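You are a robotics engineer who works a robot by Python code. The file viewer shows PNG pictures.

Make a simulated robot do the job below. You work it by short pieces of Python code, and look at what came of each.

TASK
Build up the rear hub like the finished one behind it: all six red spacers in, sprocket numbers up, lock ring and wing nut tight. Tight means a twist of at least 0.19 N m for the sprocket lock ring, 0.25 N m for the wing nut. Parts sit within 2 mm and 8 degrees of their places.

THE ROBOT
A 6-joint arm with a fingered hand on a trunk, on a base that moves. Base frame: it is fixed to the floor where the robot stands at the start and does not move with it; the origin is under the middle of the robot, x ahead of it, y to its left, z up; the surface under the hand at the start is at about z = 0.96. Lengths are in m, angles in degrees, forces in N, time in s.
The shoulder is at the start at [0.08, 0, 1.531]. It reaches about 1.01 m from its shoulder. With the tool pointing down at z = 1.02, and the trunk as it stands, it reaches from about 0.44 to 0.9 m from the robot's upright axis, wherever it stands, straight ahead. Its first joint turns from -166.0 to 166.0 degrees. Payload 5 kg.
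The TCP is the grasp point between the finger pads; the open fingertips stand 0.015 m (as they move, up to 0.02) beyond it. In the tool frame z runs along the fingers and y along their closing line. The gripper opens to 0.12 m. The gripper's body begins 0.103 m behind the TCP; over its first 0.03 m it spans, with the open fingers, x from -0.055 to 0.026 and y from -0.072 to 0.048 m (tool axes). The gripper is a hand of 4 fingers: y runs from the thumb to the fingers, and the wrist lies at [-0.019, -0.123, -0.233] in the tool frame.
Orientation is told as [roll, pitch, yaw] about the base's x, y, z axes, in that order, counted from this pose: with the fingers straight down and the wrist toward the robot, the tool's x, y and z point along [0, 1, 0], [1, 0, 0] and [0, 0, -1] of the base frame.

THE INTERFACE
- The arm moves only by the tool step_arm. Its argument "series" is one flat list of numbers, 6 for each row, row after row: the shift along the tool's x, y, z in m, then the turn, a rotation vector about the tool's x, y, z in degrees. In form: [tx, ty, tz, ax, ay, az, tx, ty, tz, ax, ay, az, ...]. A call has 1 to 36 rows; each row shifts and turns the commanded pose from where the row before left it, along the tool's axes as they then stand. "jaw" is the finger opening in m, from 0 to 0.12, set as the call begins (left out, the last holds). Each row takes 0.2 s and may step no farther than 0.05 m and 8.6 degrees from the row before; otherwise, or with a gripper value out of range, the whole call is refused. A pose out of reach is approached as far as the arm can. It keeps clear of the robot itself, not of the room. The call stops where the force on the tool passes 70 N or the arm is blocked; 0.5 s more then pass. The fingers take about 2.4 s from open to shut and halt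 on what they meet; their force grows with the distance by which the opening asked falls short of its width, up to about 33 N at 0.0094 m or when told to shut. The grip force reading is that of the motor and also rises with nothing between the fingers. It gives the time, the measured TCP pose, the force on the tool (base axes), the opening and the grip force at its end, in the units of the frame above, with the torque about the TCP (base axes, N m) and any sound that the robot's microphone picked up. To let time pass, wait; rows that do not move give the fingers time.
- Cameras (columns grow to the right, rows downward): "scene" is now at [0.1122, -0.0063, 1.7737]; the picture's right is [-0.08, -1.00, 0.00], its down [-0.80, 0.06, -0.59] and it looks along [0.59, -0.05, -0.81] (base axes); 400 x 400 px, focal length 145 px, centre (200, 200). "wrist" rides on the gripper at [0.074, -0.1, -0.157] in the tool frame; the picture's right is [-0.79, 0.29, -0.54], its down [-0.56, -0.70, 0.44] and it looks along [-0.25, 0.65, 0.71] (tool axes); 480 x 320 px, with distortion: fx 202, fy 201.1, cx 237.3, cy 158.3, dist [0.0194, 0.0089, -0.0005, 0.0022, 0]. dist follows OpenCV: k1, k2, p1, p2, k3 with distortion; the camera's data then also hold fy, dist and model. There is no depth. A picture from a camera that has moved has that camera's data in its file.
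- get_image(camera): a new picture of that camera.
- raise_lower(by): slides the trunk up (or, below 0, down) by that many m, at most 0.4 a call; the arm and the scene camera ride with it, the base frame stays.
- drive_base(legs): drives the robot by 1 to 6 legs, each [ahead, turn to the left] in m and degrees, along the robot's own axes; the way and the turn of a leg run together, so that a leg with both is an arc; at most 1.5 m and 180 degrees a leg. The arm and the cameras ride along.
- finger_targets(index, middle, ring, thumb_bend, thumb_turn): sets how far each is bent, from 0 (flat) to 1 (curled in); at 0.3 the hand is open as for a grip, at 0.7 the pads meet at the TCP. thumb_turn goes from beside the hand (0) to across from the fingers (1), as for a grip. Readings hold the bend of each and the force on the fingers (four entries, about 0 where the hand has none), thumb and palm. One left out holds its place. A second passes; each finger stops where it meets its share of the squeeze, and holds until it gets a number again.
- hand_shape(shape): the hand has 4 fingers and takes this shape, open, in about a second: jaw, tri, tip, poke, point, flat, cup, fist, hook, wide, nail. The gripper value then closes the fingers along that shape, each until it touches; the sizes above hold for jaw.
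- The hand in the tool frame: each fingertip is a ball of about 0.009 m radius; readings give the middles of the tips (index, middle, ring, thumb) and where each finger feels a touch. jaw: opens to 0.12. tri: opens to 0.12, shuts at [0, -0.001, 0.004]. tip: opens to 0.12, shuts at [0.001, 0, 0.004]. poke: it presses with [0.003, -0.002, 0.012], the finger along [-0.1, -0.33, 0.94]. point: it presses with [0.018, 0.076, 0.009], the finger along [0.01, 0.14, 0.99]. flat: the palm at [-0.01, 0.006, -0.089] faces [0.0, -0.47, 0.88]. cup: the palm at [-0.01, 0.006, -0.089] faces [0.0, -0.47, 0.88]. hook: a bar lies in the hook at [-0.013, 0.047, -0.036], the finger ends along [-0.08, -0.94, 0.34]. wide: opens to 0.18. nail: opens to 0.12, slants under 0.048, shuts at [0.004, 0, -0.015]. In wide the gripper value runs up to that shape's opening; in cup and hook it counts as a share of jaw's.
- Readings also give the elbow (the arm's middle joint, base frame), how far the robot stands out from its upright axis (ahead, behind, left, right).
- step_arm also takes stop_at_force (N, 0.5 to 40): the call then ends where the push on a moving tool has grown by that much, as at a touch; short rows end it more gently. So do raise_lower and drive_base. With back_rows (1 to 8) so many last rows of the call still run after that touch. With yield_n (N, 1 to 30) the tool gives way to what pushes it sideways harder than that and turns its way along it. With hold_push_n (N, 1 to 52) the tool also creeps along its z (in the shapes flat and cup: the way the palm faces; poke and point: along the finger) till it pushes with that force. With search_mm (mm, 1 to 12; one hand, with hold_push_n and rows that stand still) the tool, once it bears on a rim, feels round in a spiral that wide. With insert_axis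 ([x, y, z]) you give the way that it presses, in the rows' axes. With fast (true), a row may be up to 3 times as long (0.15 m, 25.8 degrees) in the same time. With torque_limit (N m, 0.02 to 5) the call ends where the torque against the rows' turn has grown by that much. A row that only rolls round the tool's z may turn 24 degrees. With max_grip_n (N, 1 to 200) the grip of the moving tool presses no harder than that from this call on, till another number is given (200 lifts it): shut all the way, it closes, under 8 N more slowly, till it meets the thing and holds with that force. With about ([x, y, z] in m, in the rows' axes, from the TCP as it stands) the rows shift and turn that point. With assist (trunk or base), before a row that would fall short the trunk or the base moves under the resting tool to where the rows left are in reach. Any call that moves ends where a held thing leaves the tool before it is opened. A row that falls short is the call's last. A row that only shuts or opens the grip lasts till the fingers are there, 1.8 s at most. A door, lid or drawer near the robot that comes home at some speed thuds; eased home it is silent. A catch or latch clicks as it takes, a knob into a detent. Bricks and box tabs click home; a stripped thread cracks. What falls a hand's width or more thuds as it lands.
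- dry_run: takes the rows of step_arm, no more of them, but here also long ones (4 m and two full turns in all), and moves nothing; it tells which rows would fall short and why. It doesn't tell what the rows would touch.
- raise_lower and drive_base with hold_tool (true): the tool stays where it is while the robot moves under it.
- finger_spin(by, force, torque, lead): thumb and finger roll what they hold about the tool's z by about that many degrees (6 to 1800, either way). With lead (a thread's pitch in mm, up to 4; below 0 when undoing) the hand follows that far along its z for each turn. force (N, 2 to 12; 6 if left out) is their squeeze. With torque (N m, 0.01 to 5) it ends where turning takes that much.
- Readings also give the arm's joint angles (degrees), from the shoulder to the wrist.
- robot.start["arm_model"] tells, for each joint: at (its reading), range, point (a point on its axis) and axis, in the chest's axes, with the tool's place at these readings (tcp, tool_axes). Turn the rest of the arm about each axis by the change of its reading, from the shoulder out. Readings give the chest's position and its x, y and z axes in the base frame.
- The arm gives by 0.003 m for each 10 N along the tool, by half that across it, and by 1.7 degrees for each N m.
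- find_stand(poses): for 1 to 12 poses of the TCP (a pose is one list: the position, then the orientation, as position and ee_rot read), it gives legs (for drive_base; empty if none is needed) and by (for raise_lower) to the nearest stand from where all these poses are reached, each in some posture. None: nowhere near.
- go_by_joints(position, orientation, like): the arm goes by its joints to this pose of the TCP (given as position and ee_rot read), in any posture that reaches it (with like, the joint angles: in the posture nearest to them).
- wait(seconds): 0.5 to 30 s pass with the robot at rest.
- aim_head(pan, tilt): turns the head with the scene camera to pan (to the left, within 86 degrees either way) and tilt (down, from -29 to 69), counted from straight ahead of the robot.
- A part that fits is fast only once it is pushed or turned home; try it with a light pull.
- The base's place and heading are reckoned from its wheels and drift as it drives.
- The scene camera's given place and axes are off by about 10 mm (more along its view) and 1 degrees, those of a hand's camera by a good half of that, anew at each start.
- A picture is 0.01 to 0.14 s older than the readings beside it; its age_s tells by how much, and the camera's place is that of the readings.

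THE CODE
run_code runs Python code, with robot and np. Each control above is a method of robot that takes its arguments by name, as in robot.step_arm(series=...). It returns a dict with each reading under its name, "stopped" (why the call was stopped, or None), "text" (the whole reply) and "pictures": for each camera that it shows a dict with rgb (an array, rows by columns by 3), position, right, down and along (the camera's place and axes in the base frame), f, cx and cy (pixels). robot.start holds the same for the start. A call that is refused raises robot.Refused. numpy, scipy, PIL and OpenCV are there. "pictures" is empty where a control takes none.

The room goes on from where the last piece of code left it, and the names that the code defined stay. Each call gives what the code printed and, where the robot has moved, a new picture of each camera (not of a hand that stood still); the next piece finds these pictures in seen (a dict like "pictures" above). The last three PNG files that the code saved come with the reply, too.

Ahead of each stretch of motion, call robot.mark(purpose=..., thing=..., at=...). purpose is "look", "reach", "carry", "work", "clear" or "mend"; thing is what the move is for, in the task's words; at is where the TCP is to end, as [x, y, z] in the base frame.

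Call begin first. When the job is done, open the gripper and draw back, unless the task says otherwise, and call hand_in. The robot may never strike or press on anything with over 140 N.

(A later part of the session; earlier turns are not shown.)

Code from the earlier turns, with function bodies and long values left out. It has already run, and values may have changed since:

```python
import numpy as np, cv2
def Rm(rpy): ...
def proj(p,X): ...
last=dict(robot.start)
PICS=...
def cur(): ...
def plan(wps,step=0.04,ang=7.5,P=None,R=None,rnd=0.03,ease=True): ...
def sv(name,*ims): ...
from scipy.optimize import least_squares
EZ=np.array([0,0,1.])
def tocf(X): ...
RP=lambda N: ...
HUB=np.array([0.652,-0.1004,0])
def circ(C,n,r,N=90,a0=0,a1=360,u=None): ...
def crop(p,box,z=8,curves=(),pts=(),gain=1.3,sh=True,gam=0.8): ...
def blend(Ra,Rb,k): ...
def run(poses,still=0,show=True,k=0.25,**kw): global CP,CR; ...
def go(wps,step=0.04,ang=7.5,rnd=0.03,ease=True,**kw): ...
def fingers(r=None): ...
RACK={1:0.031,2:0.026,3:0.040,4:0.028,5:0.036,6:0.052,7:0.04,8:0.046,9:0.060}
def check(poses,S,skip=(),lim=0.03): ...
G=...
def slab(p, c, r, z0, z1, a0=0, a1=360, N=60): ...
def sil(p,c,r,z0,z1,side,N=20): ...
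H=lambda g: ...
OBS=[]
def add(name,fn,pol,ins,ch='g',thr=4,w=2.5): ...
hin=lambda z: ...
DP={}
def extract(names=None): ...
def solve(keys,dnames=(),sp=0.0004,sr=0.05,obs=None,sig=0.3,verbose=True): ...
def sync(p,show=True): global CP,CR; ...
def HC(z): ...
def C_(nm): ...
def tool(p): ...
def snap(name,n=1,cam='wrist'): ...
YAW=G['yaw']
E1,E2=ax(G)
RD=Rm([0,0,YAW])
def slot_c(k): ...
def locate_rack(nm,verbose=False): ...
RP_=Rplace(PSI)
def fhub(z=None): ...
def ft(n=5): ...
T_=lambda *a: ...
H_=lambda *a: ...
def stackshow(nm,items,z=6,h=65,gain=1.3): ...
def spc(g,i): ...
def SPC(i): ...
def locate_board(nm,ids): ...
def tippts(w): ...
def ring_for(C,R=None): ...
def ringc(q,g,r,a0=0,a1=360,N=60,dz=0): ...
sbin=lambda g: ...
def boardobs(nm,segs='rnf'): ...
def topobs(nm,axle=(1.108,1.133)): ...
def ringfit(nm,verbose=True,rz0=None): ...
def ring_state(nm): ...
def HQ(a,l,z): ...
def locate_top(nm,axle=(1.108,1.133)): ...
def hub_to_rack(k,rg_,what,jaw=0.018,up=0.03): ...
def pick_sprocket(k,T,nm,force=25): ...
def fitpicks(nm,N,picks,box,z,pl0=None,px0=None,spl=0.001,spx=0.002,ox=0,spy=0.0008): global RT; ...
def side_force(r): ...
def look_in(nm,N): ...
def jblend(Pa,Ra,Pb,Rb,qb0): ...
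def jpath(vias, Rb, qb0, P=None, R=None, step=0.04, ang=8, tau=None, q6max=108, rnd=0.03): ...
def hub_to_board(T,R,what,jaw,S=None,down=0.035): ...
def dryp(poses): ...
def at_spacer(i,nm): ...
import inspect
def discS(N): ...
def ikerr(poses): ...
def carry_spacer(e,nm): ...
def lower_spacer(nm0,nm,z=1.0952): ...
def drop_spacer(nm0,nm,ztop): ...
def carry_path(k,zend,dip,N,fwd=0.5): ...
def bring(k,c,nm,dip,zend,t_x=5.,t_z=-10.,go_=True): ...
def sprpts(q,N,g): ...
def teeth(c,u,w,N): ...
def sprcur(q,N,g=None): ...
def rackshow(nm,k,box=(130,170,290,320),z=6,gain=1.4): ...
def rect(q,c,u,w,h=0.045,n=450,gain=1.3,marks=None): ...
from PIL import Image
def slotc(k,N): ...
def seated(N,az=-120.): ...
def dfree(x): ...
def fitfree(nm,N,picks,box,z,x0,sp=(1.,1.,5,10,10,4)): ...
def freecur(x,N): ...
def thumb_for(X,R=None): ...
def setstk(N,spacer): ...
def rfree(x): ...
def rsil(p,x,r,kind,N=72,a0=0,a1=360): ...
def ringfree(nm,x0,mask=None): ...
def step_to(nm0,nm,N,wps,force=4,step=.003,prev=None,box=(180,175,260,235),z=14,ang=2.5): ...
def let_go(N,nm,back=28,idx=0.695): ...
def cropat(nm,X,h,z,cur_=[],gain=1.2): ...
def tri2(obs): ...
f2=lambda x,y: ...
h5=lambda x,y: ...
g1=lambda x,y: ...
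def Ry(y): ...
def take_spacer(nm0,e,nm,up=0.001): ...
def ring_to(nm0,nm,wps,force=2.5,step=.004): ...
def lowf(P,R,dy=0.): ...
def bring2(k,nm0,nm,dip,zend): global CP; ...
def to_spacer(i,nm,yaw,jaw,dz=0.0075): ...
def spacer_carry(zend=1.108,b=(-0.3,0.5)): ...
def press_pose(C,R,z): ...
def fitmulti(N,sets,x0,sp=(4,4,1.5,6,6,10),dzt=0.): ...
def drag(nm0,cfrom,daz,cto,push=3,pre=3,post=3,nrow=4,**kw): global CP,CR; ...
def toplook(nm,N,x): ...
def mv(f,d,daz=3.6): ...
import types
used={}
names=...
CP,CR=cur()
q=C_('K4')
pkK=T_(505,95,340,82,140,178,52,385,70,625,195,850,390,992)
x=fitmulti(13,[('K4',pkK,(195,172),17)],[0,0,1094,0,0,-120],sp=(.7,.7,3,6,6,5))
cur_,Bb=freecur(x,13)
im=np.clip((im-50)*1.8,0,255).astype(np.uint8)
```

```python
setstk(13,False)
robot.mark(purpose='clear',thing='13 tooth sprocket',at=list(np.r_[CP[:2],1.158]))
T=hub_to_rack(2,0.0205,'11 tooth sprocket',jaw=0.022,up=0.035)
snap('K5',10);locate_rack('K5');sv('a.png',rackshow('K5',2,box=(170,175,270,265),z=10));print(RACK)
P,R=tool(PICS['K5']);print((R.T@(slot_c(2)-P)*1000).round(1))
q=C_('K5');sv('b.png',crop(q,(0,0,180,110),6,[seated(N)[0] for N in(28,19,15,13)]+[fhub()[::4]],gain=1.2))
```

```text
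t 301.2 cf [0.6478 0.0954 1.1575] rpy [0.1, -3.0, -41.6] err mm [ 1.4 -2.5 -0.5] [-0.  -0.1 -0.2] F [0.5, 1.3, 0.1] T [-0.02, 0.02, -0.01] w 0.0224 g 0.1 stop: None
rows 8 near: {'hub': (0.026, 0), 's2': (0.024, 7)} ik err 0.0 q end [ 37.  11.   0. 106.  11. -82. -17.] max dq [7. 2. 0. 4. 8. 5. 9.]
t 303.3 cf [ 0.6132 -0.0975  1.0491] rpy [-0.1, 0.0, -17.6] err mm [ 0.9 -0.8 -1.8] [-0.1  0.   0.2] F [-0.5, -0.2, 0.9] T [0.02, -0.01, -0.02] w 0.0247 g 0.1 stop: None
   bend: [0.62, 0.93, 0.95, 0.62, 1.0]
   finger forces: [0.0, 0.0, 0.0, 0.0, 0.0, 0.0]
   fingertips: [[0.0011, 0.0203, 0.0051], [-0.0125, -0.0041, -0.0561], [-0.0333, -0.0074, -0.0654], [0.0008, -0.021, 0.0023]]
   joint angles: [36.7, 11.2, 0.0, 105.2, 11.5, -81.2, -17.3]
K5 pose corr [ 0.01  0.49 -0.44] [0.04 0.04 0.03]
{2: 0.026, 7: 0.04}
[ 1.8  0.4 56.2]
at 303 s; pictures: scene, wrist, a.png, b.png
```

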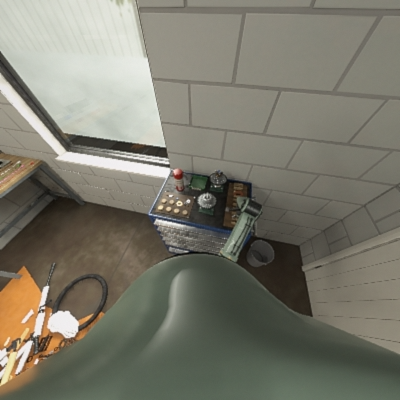

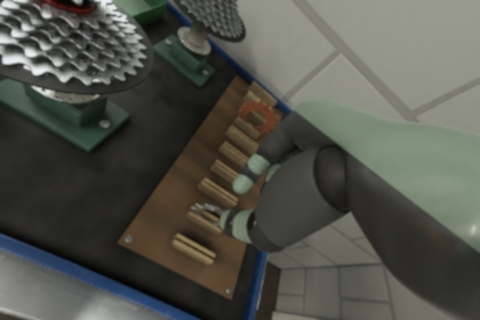

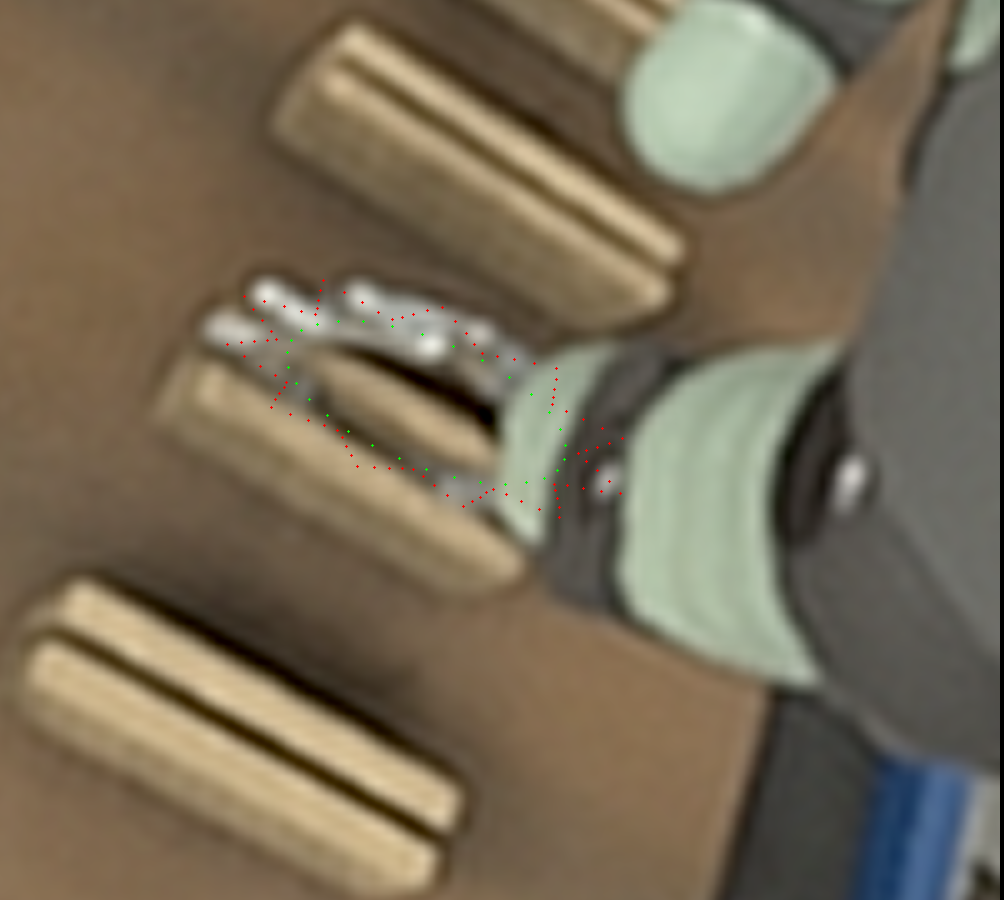

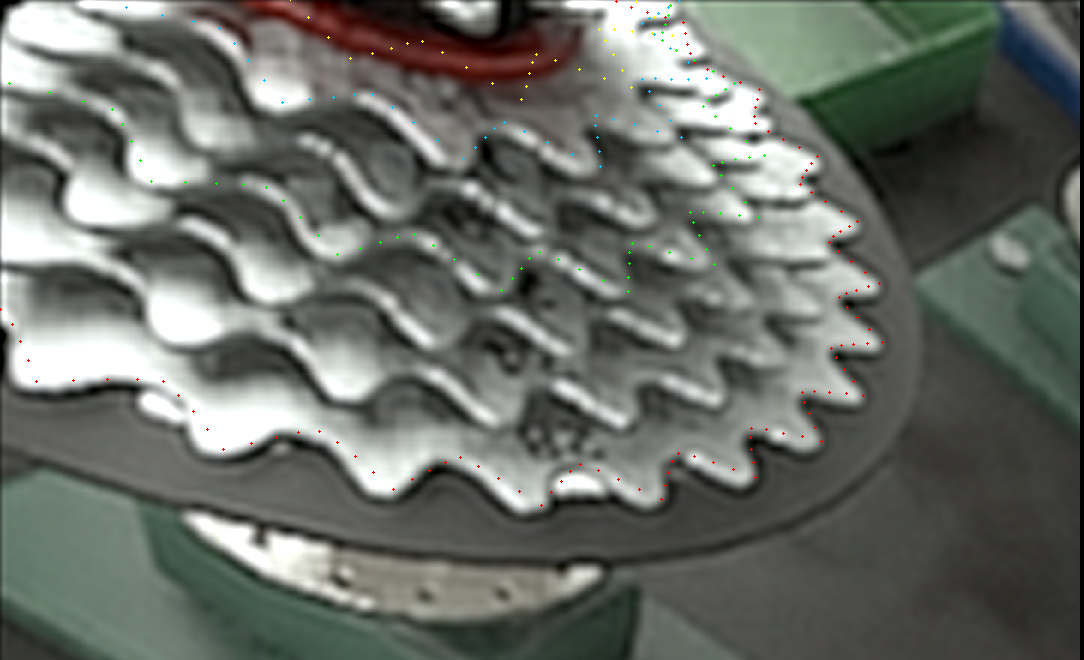

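```python
sync(PICS['K5'])
def predict(P,R,X):
    q=dict(C_('K5'));Pq,Rq=tool(PICS['K5']);M=R@Rq.T
    q['position']=P+M@(q['position']-Pq)
    for k in('right','down','along'): q[k]=M@np.array(q[k])
    return proj(q,X).round(0)
Pl=CP+EZ*0.05+E2*0.008
print(predict(Pl,RD,HC(1.097)),predict(CP,RD,HC(1.097)))
robot.mark(purpose='mend',thing='13 tooth sprocket',at=list(HC(1.116)))
r=go([(Pl,RD)],step=0.03)
snap('K6',10);locate_rack('K6');q=C_('K6');c_=proj(q,HC(1.092));B=(max(0,int(c_[0])-60),max(0,int(c_[1])-45),int(c_[0])+60,int(c_[1])+45);print(B)
sv('a.png',crop(q,B,9,[seated(N)[0] for N in(15,13)]+[fhub()[::4]],gain=1.0))
```

```text
cam-pose minus cmd [-1.06 -1.32 -2.84] [0.   0.12 0.1 ]
[74. 48.] [ 56. -26.]
t 304.3 cf [ 0.6142 -0.0893  1.1003] rpy [-0.2, -0.1, -17.6] err mm [2.8 0.6 2.7] [-0.2 -0.   0.2] F [0.6, 0.2, -0.8] T [0.02, 0.04, 0.0] w 0.0247 g 0.1 stop: None
K6 pose corr [-0.93 -0.51  0.11] [-0.01 -0.01 -0.02]
(13, 9, 133, 99)
at 304 s; pictures: scene, wrist, a.png
```

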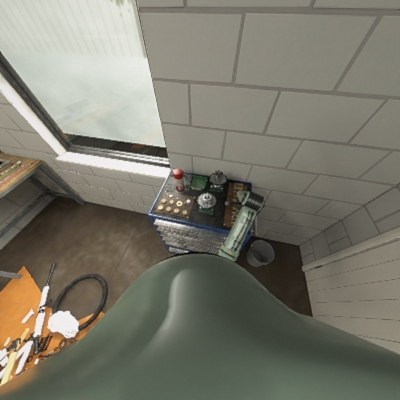

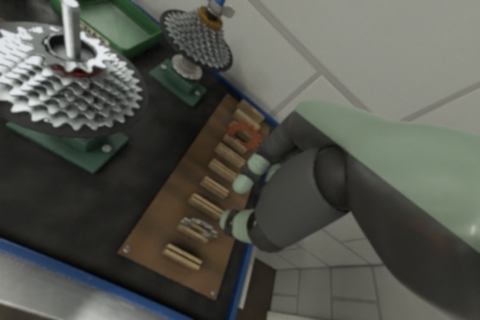

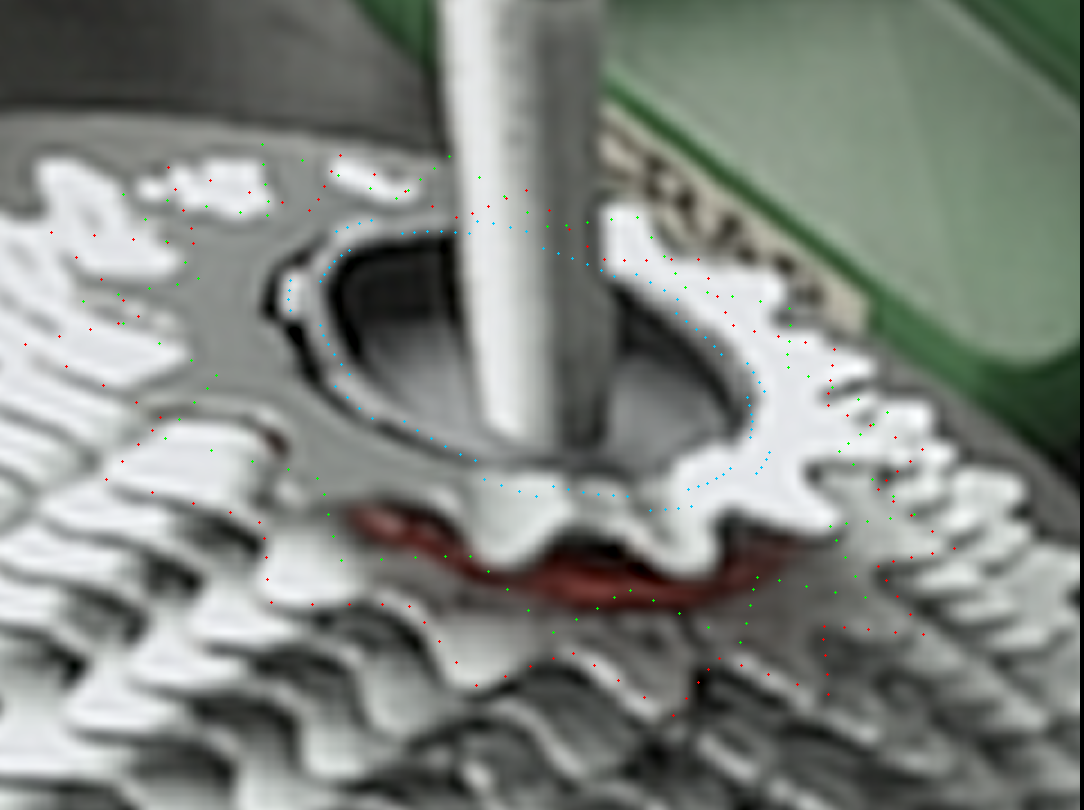

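```python
pk6=T_(500,568,690,578,838,528,300,505,785,272,622,205)
x=fitmulti(13,[('K6',pk6,(13,9),9),('K4',pkK,(195,172),17)],[0,0,1096.5,-3,7,-120],sp=(1.5,1.5,3,6,6,5))
x=fitmulti(13,[('K6',pk6,(13,9),9)],[0,0,1096.5,-3,7,-120],sp=(1.5,1.5,1,6,6,5))
cur_,Bb=freecur(x,13);print([(a,round(float(Bb[a//4,2]),4),round(float(np.linalg.norm((Bb[a//4]-HC(0))[:2])),4)) for a in range(0,360,30)])
sv('a.png',crop(q,(30,25,120,85),13,cur_+[fhub()[::3]],gain=0.75))
```

```text
[  -1.5     0.64 1097.96   -4.01    6.63 -121.79   -0.21] cost 16.6 [ 1.5 -0.1  2.2 -0.5  0.7  0.9 -1.  -0.4 -1.1  0.1  1.  -1.7  1.6  0.5 -1.2  1.7  1.4  1.9  0.3  0.3 -1.  -0.2 -1.4 -0.4 -0.7 -0.  -1.   0.4  0.5 -0.2 -0.1
 -0.4 -0.5]
[  -1.29    1.36 1096.69   -5.68    7.96 -122.47   -0.21] cost 6.0 [ 0.6  0.   1.5 -0.9 -0.4  0.3 -1.4  0.6 -0.9  0.7  1.5 -0.6 -0.9  0.9  0.2 -0.4  0.2 -0.5 -0.5]
[(0, 1.0981, 0.0162), (30, 1.0984, 0.014), (60, 1.0986, 0.0156), (90, 1.0977, 0.0161), (120, 1.0962, 0.0171), (150, 1.0949, 0.0162), (180, 1.0935, 0.0186), (210, 1.0929, 0.0189), (240, 1.093, 0.019), (270, 1.0941, 0.017), (300, 1.0954, 0.0181), (330, 1.0968, 0.0172)]
at 304 s; pictures: a.png
```

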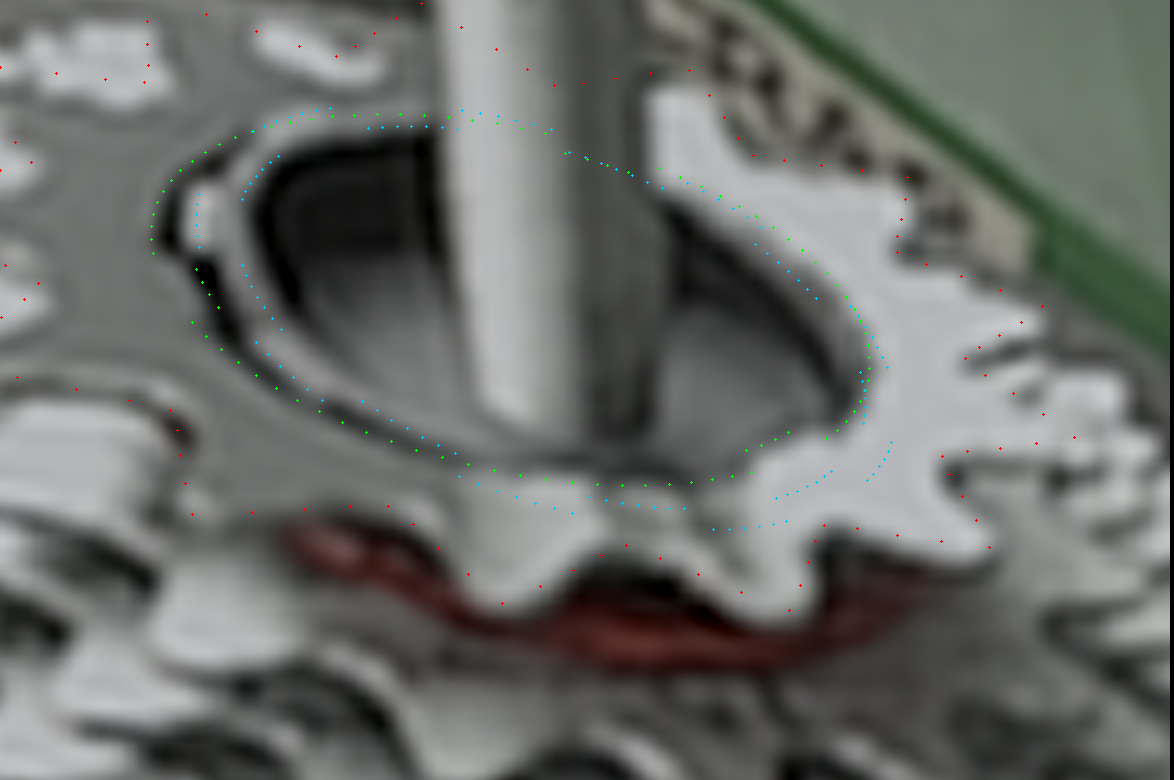

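```python
sync(PICS['K6'])
X13=np.array([-1.2,1.0,1096.8,-5.2,7.6,-122.0]);cc=dfree(X13)[0]
def press_pose(C,R,z): return np.r_[(C-R@np.array([0.,0.0012,0]))[:2],z],R
Rt=Ry(88);Pp,_=press_pose(cc,Rt,1.125)
poses=plan([(np.r_[(CP*.8+Pp*.2)[:2],1.160],blend(CR,Rt,0.3)),(np.r_[Pp[:2],1.161],Rt)],0.035,8,P=CP,R=CR,rnd=0.02)
n=len(poses);poses+=plan([(Pp,Rt)],0.015,P=poses[-1][0],R=Rt)
check(poses,tippts(0.024),lim=0.03);e_=ikerr(poses);print(e_)
if e_[0]<0.5 and e_[1]<114:
    r=run(poses,jaw=0.025);fingers()
    snap('K7',10);q=C_('K7');c_=proj(q,HC(1.098));B=(int(c_[0])-35,int(c_[1])-35,int(c_[0])+35,int(c_[1])+35);print(B)
    sv('a.png',crop(q,B,14,freecur(X13,13)[0]+[circ(HC(G['z4']),EZ,.005,16)],gain=1.0))
```

```text
cam-pose minus cmd [ 0.14 -0.59  1.09] [-0.1   0.08  0.15]
rows 16 near: {'hub': (0.003, 15), 'stack': (0.014, 15)} ik err 0.2 q end [  22.   35.    0.   80.   40. -111.  -76.] max dq [2. 3. 0. 5. 5. 4. 6.]
(np.float64(0.17259608371175356), np.float64(114.99999999999777))
at 304 s; pictures: none, as the robot has not moved
```

```python
Rt=Ry(84);Pp,_=press_pose(cc,Rt,1.125)
poses=plan([(np.r_[(CP*.8+Pp*.2)[:2],1.158],Ry(20)),(np.r_[Pp[:2],1.159],Ry(66))],0.035,8,P=CP,R=CR,rnd=0.02)
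n=len(poses);poses+=plan([(Pp,Rt)],0.015,8,P=poses[-1][0],R=Ry(66))
check(poses,tippts(0.024),lim=0.03);e_=ikerr(poses);print(e_)
if e_[0]<0.1 and e_[1]<113.5:
    r=run(poses,jaw=0.025);fingers()
    snap('K7',10);q=C_('K7');c_=proj(q,HC(1.098));B=(int(c_[0])-35,int(c_[1])-35,int(c_[0])+35,int(c_[1])+35);print(B)
    sv('a.png',crop(q,B,14,freecur(X13,13)[0]+[circ(HC(G['z4']),EZ,.005,16)],gain=1.0))
```

```text
rows 14 near: {'hub': (0.003, 13), 'stack': (0.014, 13)} ik err 0.0 q end [  22.   34.    0.   83.   40. -110.  -72.] max dq [2. 3. 0. 4. 4. 4. 6.]
(np.float64(8.616070766334551e-13), np.float64(109.93950275887707))
t 307.4 cf [0.6519 0.1036 1.126 ] rpy [0.3, -0.3, 65.7] err mm [ 1.6 -0.5  1. ] [ 0.4  0.2 -0.5] F [0.7, -0.4, -0.1] T [0.0, -0.01, -0.03] w 0.0265 g 0.1 stop: None
   bend: [0.61, 0.93, 0.95, 0.62, 1.0]
   finger forces: [0.0, 0.0, 0.0, 0.0, 0.0, 0.0]
   fingertips: [[0.0013, 0.0214, 0.0053], [-0.0125, -0.0041, -0.0561], [-0.0333, -0.0074, -0.0654], [-0.0003, -0.0223, 0.0027]]
   joint angles: [22.2, 34.5, 0.0, 81.7, 39.9, -109.6, -71.8]
(186, 175, 256, 245)
at 307 s; pictures: scene, wrist, a.png
```

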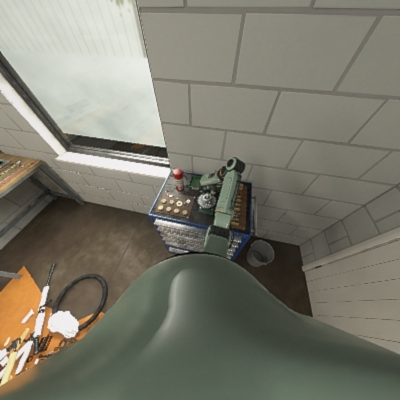

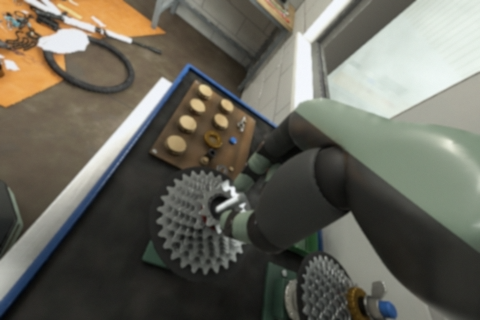

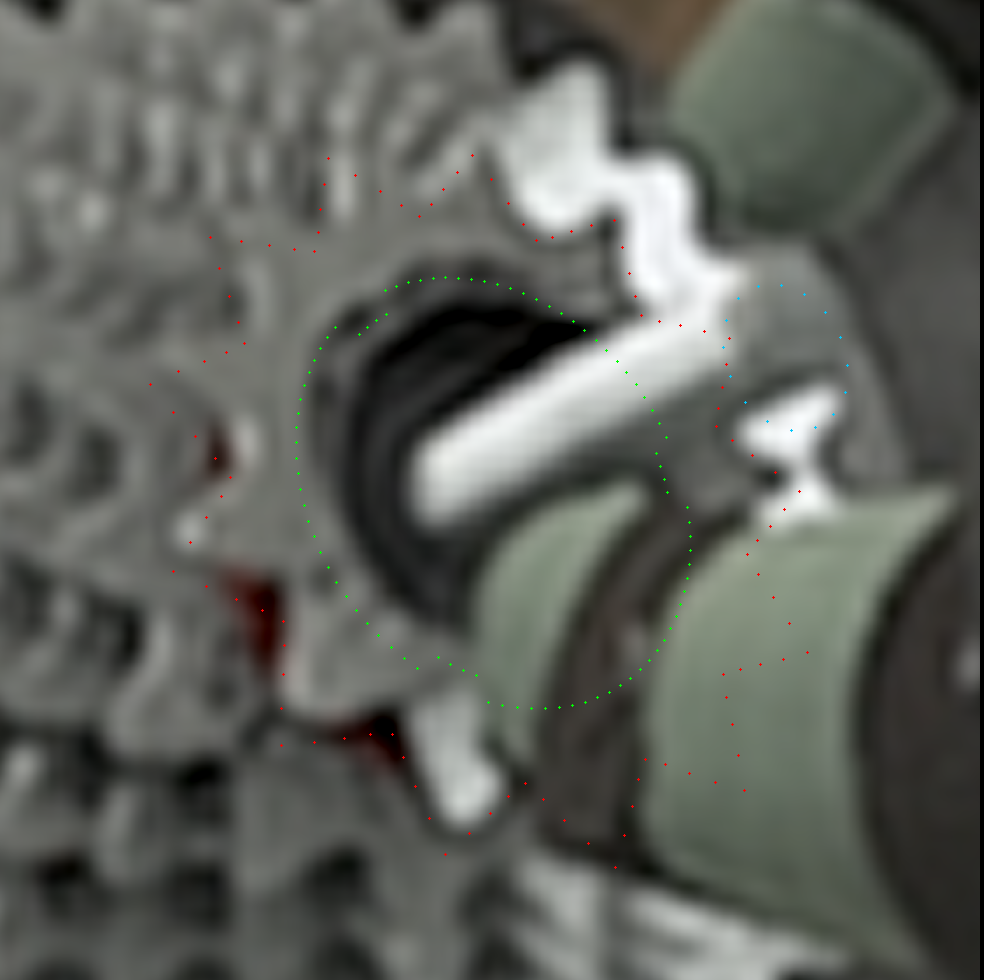

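```python
snap('K8',12)
q=C_('K8')
from PIL import Image
sv('a.png',crop(q,(0,0,480,320),2.4,[circ(HC(1.0975),EZ,.017,40),circ(HC(1.0633),EZ,.066,90),circ(HC(1.137),EZ,.005,20)],gain=1.1))
c_=proj(q,HC(1.098));B=(int(c_[0])-40,int(c_[1])-40,int(c_[0])+40,int(c_[1])+40);print(B)
sv('b.png',crop(q,B,12,freecur(X13,13)[0]+[circ(HC(1.137),EZ,.005,20)],gain=1.1))
print(tool(PICS['K8']), q['position'], tocf(q['position']))
```

```text
(181, 170, 261, 250)
(array([ 0.6554, -0.0994,  1.1277]), array([[-0.9114,  0.4114, -0.0029],
       [ 0.4114,  0.9114,  0.0029],
       [ 0.0038,  0.0015, -1.    ]])) [ 0.545  -0.1594  1.2869] [0.5677 0.0148 1.2869]
at 307 s; pictures: a.png, b.png
```

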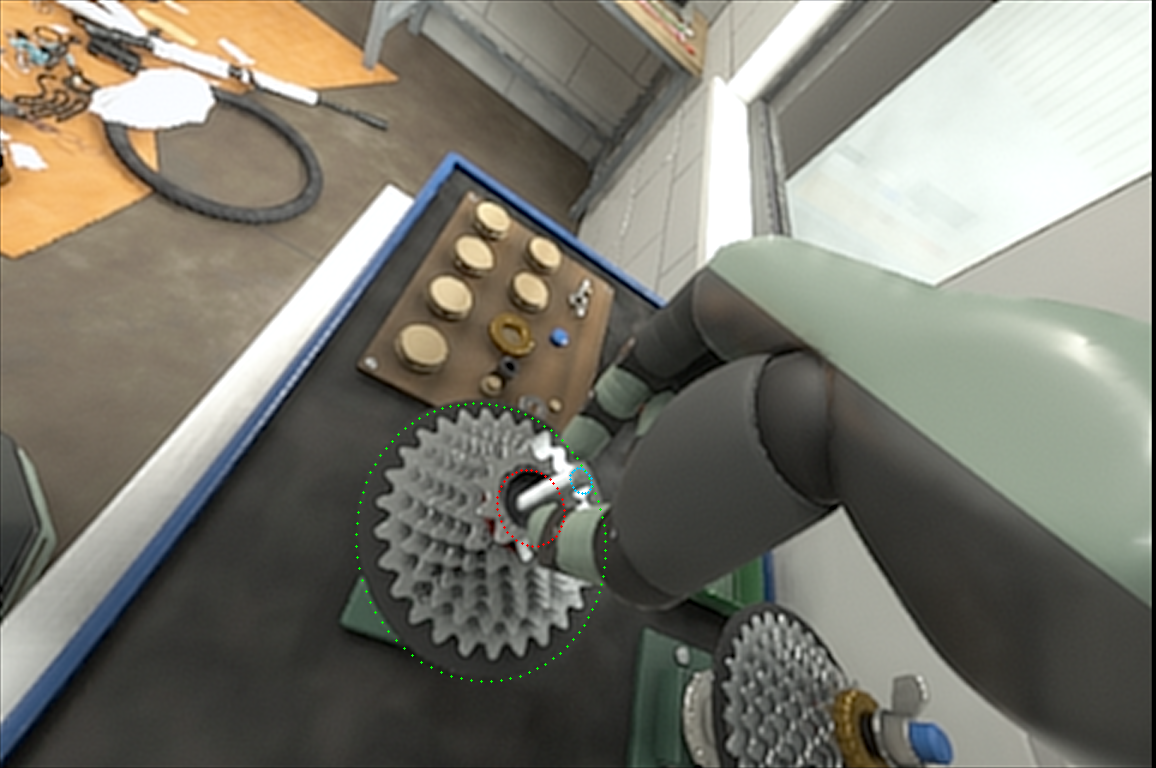

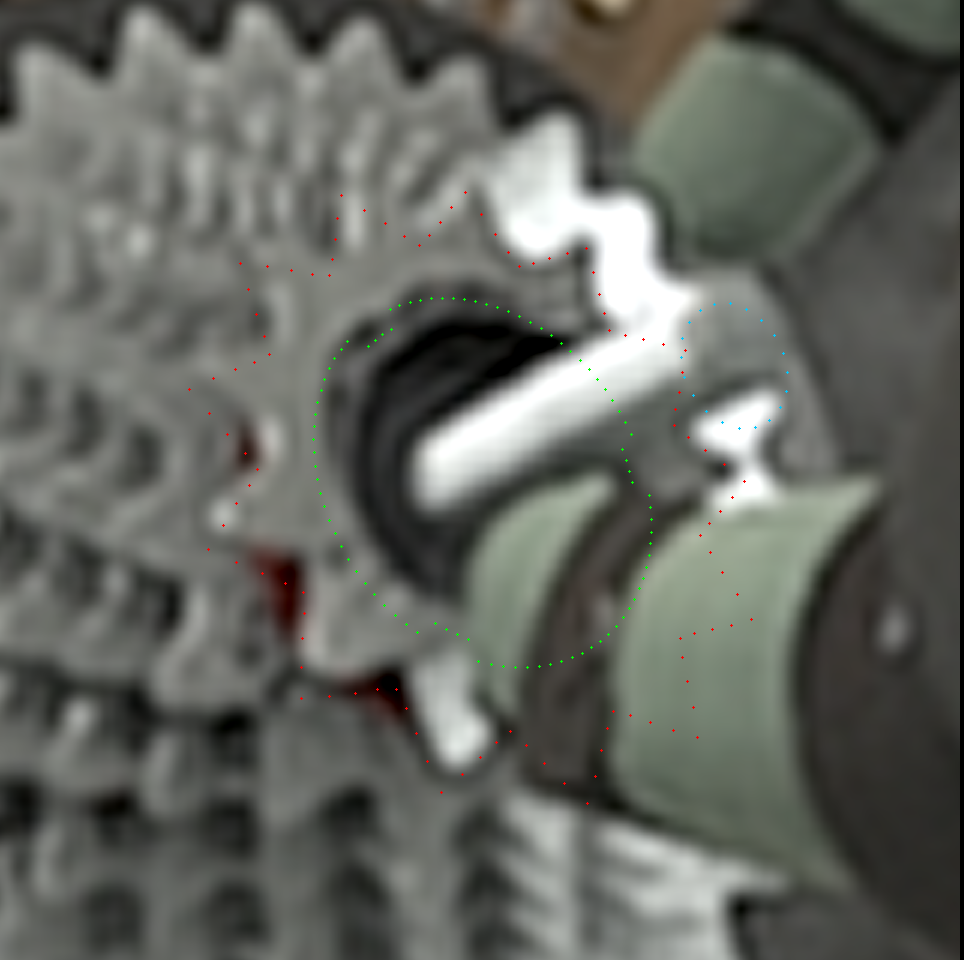

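```python
def locate_gen(nm,posts=(0,1,2,3,4,5),arcs=((-60,0),(0,60),(60,120)),sides=(1,-1),axle=(1.100,1.13),verbose=False):
    OBS.clear()
    for sd in sides: add(nm,lambda p,g,sd=sd:sil(p,H(g),g['r4'],axle[0],axle[1],sd),-1,lambda g:np.r_[H(g),1.12],w=2)
    for a0,a1 in arcs: add(nm,lambda p,g,a0=a0,a1=a1:slab(p,H(g),g['rg'],g['zg']-.002,g['zg'],a0,a1,22),0,hin('zg'),thr=1.5,w=2.5)
    for i in posts: add(nm,lambda p,g,i=i:circ(np.r_[spc(g,i),g['spz']],EZ,g['spr'],40),-1,lambda g,i=i:np.r_[spc(g,i),0.981],lambda im:im[...,1],4,2)
    for it in range(3):
        extract();solve([],[nm],sp=0.0009,sr=0.1,verbose=verbose and it==2)
    print(nm,'pose corr',(DP[nm][:3]*1000).round(2),DP[nm][3:].round(2))
print({k:round(G[k],4) for k in('rg','zg','r4','z4','spz','spr')})
locate_gen('K8',sides=(1,-1),verbose=True)
q=C_('K8')
sv('a.png',crop(q,(140,70,290,290),5,[circ(HC(1.0975),EZ,.017,40),slab(q,HUB[:2],G['rg'],G['zg']-.002,G['zg'],0,360,90),circ(HC(1.137),EZ,.005,20)]+[circ(SPC(i)*[1,1,0]+EZ*G['spz'],EZ,G['spr'],30) for i in range(6)],pts=[p for o in OBS for p in o['pts']],gain=1.2))
sv('b.png',crop(q,B,12,freecur(X13,13)[0]+[circ(HC(1.137),EZ,.005,20)],gain=1.1))
```

```text
{'rg': np.float64(0.0658), 'zg': np.float64(1.0633), 'r4': np.float64(0.0055), 'z4': np.float64(1.1369), 'spz': np.float64(0.9809), 'spr': np.float64(0.0163)}
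cost 35.3 
K8 [-0.42 -0.65 -1.24] [-0.069 -0.008 -0.134]
[('K8', -0.77, 0.59), ('K8', 0.83, 0.41), ('K8', 0.02, 0.64), ('K8', 0.21, 0.56), ('K8', -0.25, 1.12), ('K8', -0.2, 0.33), ('K8', -0.3, 0.22), ('K8', -0.3, 0.21), ('K8', -0.2, 0.2), ('K8', -0.4, 0.34), ('K8', -0.4, 0.18)]
K8 pose corr [-0.42 -0.65 -1.24] [-0.07 -0.01 -0.13]
at 307 s; pictures: a.png, b.png
```

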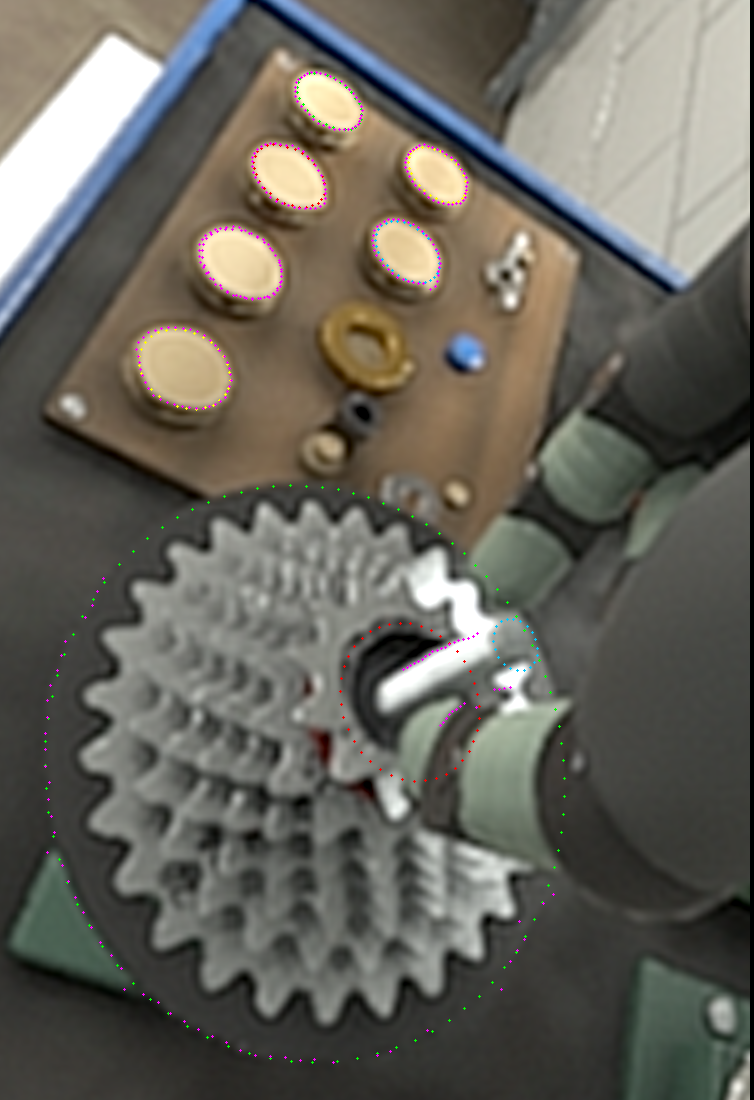

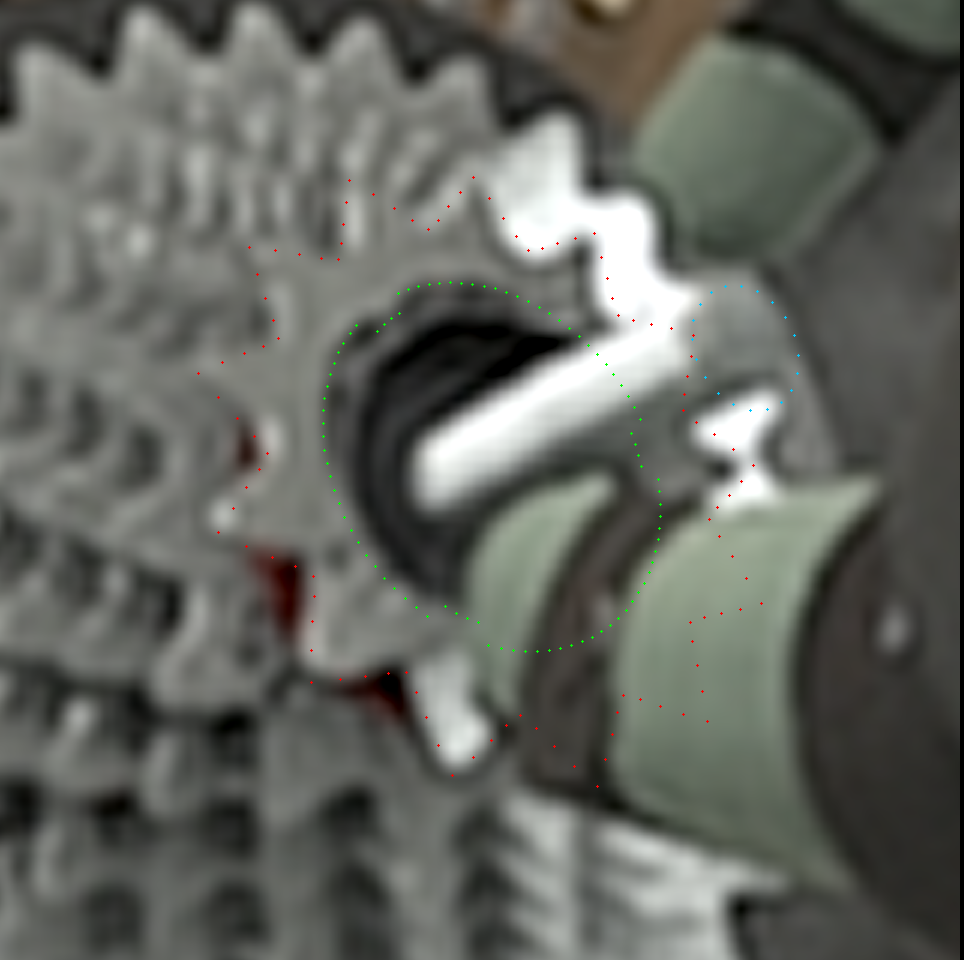

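```python
for sd in (1,-1): print(sd,proj(q,sil(q,HUB[:2],.0055,1.11,1.11,sd,1)))
up_sd=1 if proj(q,sil(q,HUB[:2],.0055,1.11,1.11,1,1))[0,1]<proj(q,sil(q,HUB[:2],.0055,1.11,1.11,-1,1))[0,1] else -1
DP.pop('K8');locate_gen('K8',sides=(up_sd,),axle=(1.10,1.122),verbose=True)
q=C_('K8')
sv('b.png',crop(q,B,12,freecur(X13,13)[0]+[circ(HC(1.137),EZ,.005,20),circ(HC(1.0975),EZ,.0135,40)],gain=1.1))
P,R=tool(PICS['K8']);print(tocf(P),(P-HC(P[2]))@np.c_[E1,E2]*1000)
cc,u_,w_,up_=dfree(X13);print('cc',(cc-HC(cc[2]))@np.c_[E1,E2]*1000,cc[2],'normal',up_@np.c_[E1,E2])
for t in (last['fingertips'][0],last['fingertips'][3]):
    X=P+R@np.array(t);print('tip',((X-HC(X[2]))@np.c_[E1,E2]*1000).round(1),X[2].round(4),'disc z there',(cc[2]-((X-cc)[:2]@up_[:2])/up_[2]+.0009).round(4))
print(RP(13),RP(11))
```

```text
1 [[230.1702 211.2181]]
-1 [[225.3394 201.4825]]
cost 25.5 
K8 [ 0.03 -1.3  -1.32] [-0.013  0.024 -0.1  ]
[('K8', 0.31, 0.18), ('K8', 0.21, 0.64), ('K8', 0.11, 0.55), ('K8', -0.6, 1.01), ('K8', -0.25, 0.28), ('K8', -0.3, 0.15), ('K8', -0.3, 0.21), ('K8', -0.2, 0.17), ('K8', -0.35, 0.35), ('K8', -0.4, 0.16)]
K8 pose corr [ 0.03 -1.3  -1.32] [-0.01  0.02 -0.1 ]
[0.6549 0.1043 1.1263] [4.0428 0.9902]
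cc [-0.5392  1.466 ] 1.0968 normal [-0.0122  0.1596]
tip [ 5.2 22.4] 1.121 disc z there 1.0944
tip [  1.8 -21.2] 1.1236 disc z there 1.1014
0.026533992327263396 0.02253910613381482
at 307 s; pictures: b.png
```

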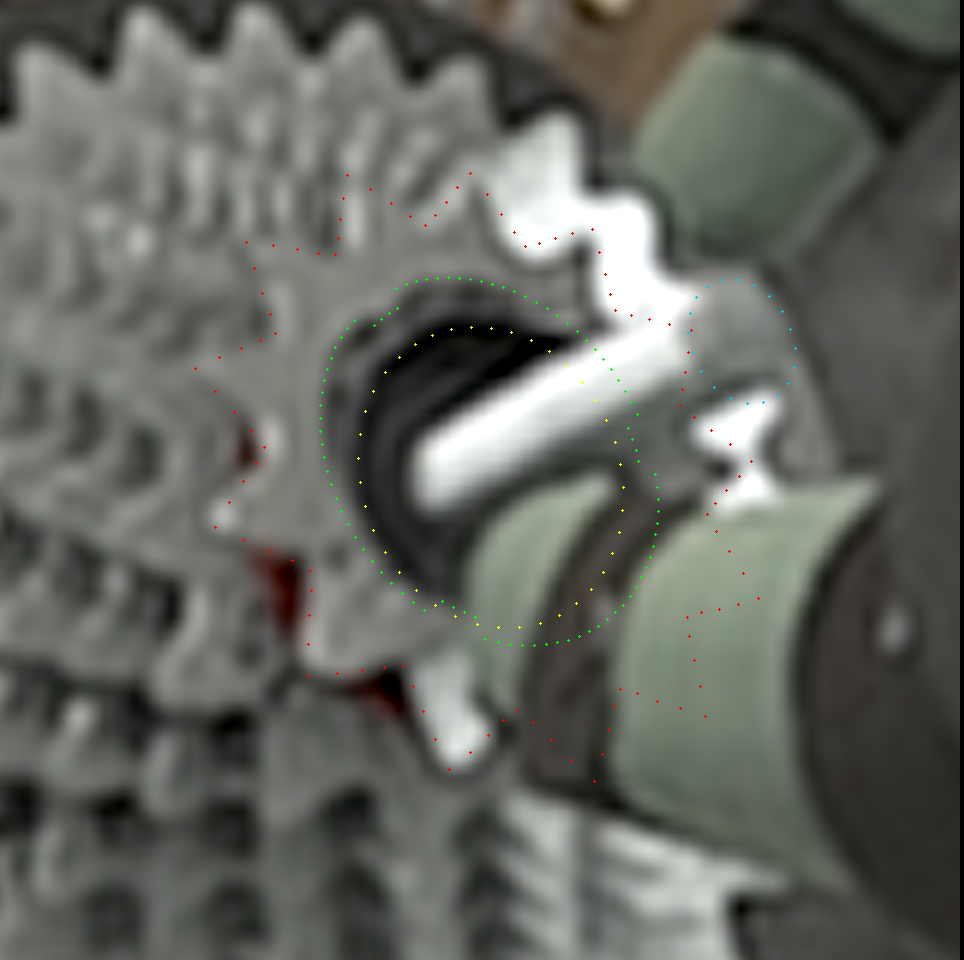

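```python
sync(PICS['K8'])
tgt=CP-E1*0.003+E2*0.0003;tgt[2]=1.1135
robot.mark(purpose='mend',thing='13 tooth sprocket',at=list(tgt))
r=go([(np.r_[tgt[:2],1.1215],CR),(tgt,CR)],step=0.002,ease=False,rnd=0.002,stop_at_force=1.5);fingers()
snap('K9',12);locate_gen('K9',sides=(-1,),axle=(1.10,1.118))
q=C_('K9');P,R=tool(PICS['K9']);print((P-HC(P[2]))@np.c_[E1,E2]*1000,P[2])
c_=proj(q,HC(1.098));B=(int(c_[0])-40,int(c_[1])-40,int(c_[0])+40,int(c_[1])+40);print(B)
sv('b.png',crop(q,B,12,freecur(X13,13)[0]+[circ(HC(1.137),EZ,.005,20),circ(HC(1.0975),EZ,.0135,40)],gain=1.1))
```

```text
cam-pose minus cmd [ 4.29 -0.63  1.03] [ 0.05  0.15 -0.47]
t 309.4 cf [0.6491 0.1046 1.117 ] rpy [0.2, -0.2, 65.6] err mm [-2.7  0.9  3.5] [ 0.1 -0.1 -0. ] F [0.2, 0.5, 2.0] T [-0.01, 0.01, -0.01] w 0.0252 g 0.1 stop: stopped in row 7: the force on the tool changed by as much as was asked; the commanded pose now lies on the row's line, as far along as the tool got
   bend: [0.61, 0.93, 0.95, 0.63, 1.0]
   finger forces: [0.3, 0.0, 0.1, 0.0, 1.6, 0.0]
   fingertips: [[0.0013, 0.0214, 0.0053], [-0.0125, -0.0041, -0.0561], [-0.0333, -0.0074, -0.0654], [0.0, -0.0235, 0.0037]]
   touch: [-, -, -, [0.0002, -0.0264, 0.015]]
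   joint angles: [22.3, 33.6, 0.0, 81.7, 39.6, -108.9, -72.5]
K9 pose corr [ 0.4  -0.78 -1.01] [-0.02  0.03 -0.01]
[0.7393 0.451 ] 1.1165130115001007
(189, 167, 269, 247)
at 309 s; pictures: scene, wrist, b.png
```

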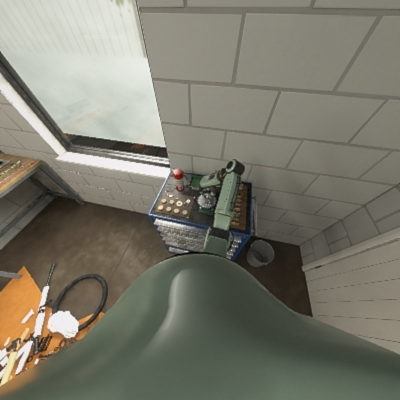

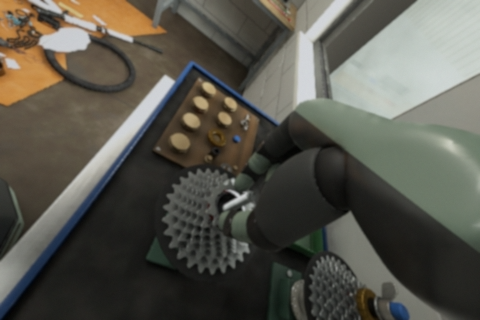

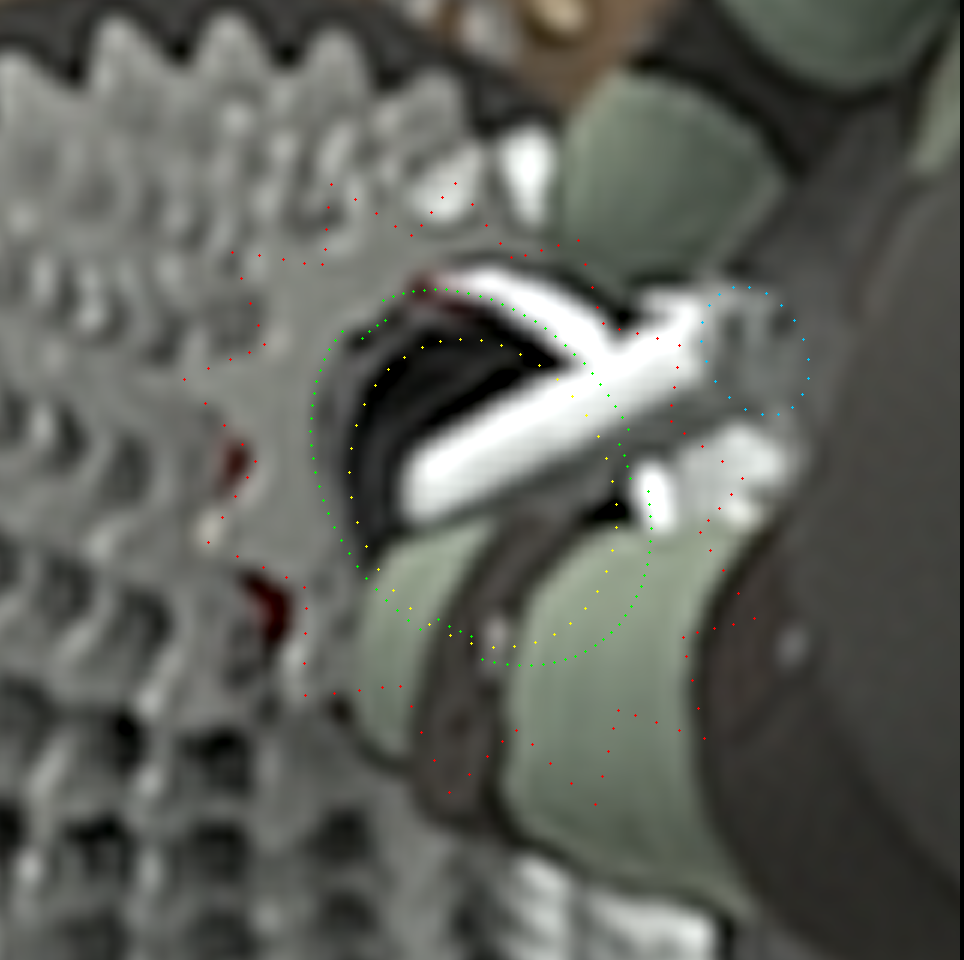

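```python
def XF(a,l,z,ta,tl,az):
    # centre (along,lateral mm), z (mid plane), normal lean toward E1,E2 (deg), azimuth
    d=E1*a+E2*l;n=E1*np.tan(np.radians(ta))+E2*np.tan(np.radians(tl))
    best=least_squares(lambda y:(dfree([0,0,z,y[0],y[1],az])[3]/dfree([0,0,z,y[0],y[1],az])[3][2]-n)[:2],[0,0]).x
    return [d@RP_[:,0],d@RP_[:,2],z,best[0],best[1],az]
B2=(199,177,249,227)
ims=[crop(q,B2,12,gain=1.0,sh=False)]
for x in (XF(-0.5,1.5,1098.6,0,-2,-122),XF(-0.5,1.5,1099.2,0,-5,-122),XF(0,3,1098.6,0,-2,-122)):
    cu,lo=freecur(x,13);ims.append(crop(q,B2,12,cu+[lo,circ(HC(1.0975),EZ,.0135,40)],gain=1.0))
sv('a.png',np.vstack([np.hstack(ims[:2]),np.hstack(ims[2:])]))
P,R=tool(PICS['K9'])
for t in (last['fingertips'][0],last['fingertips'][3],[0.0002,-0.0264,0.015]):
    X=P+R@np.array(t);print('tip',((X-HC(X[2]))@np.c_[E1,E2]*1000).round(1),X[2].round(4))
```

```text
tip [ 1.9 21.9] 1.1112
tip [ -2.  -22.9] 1.1128
tip [ -2.5 -25.7] 1.1015
at 309 s; pictures: a.png
```

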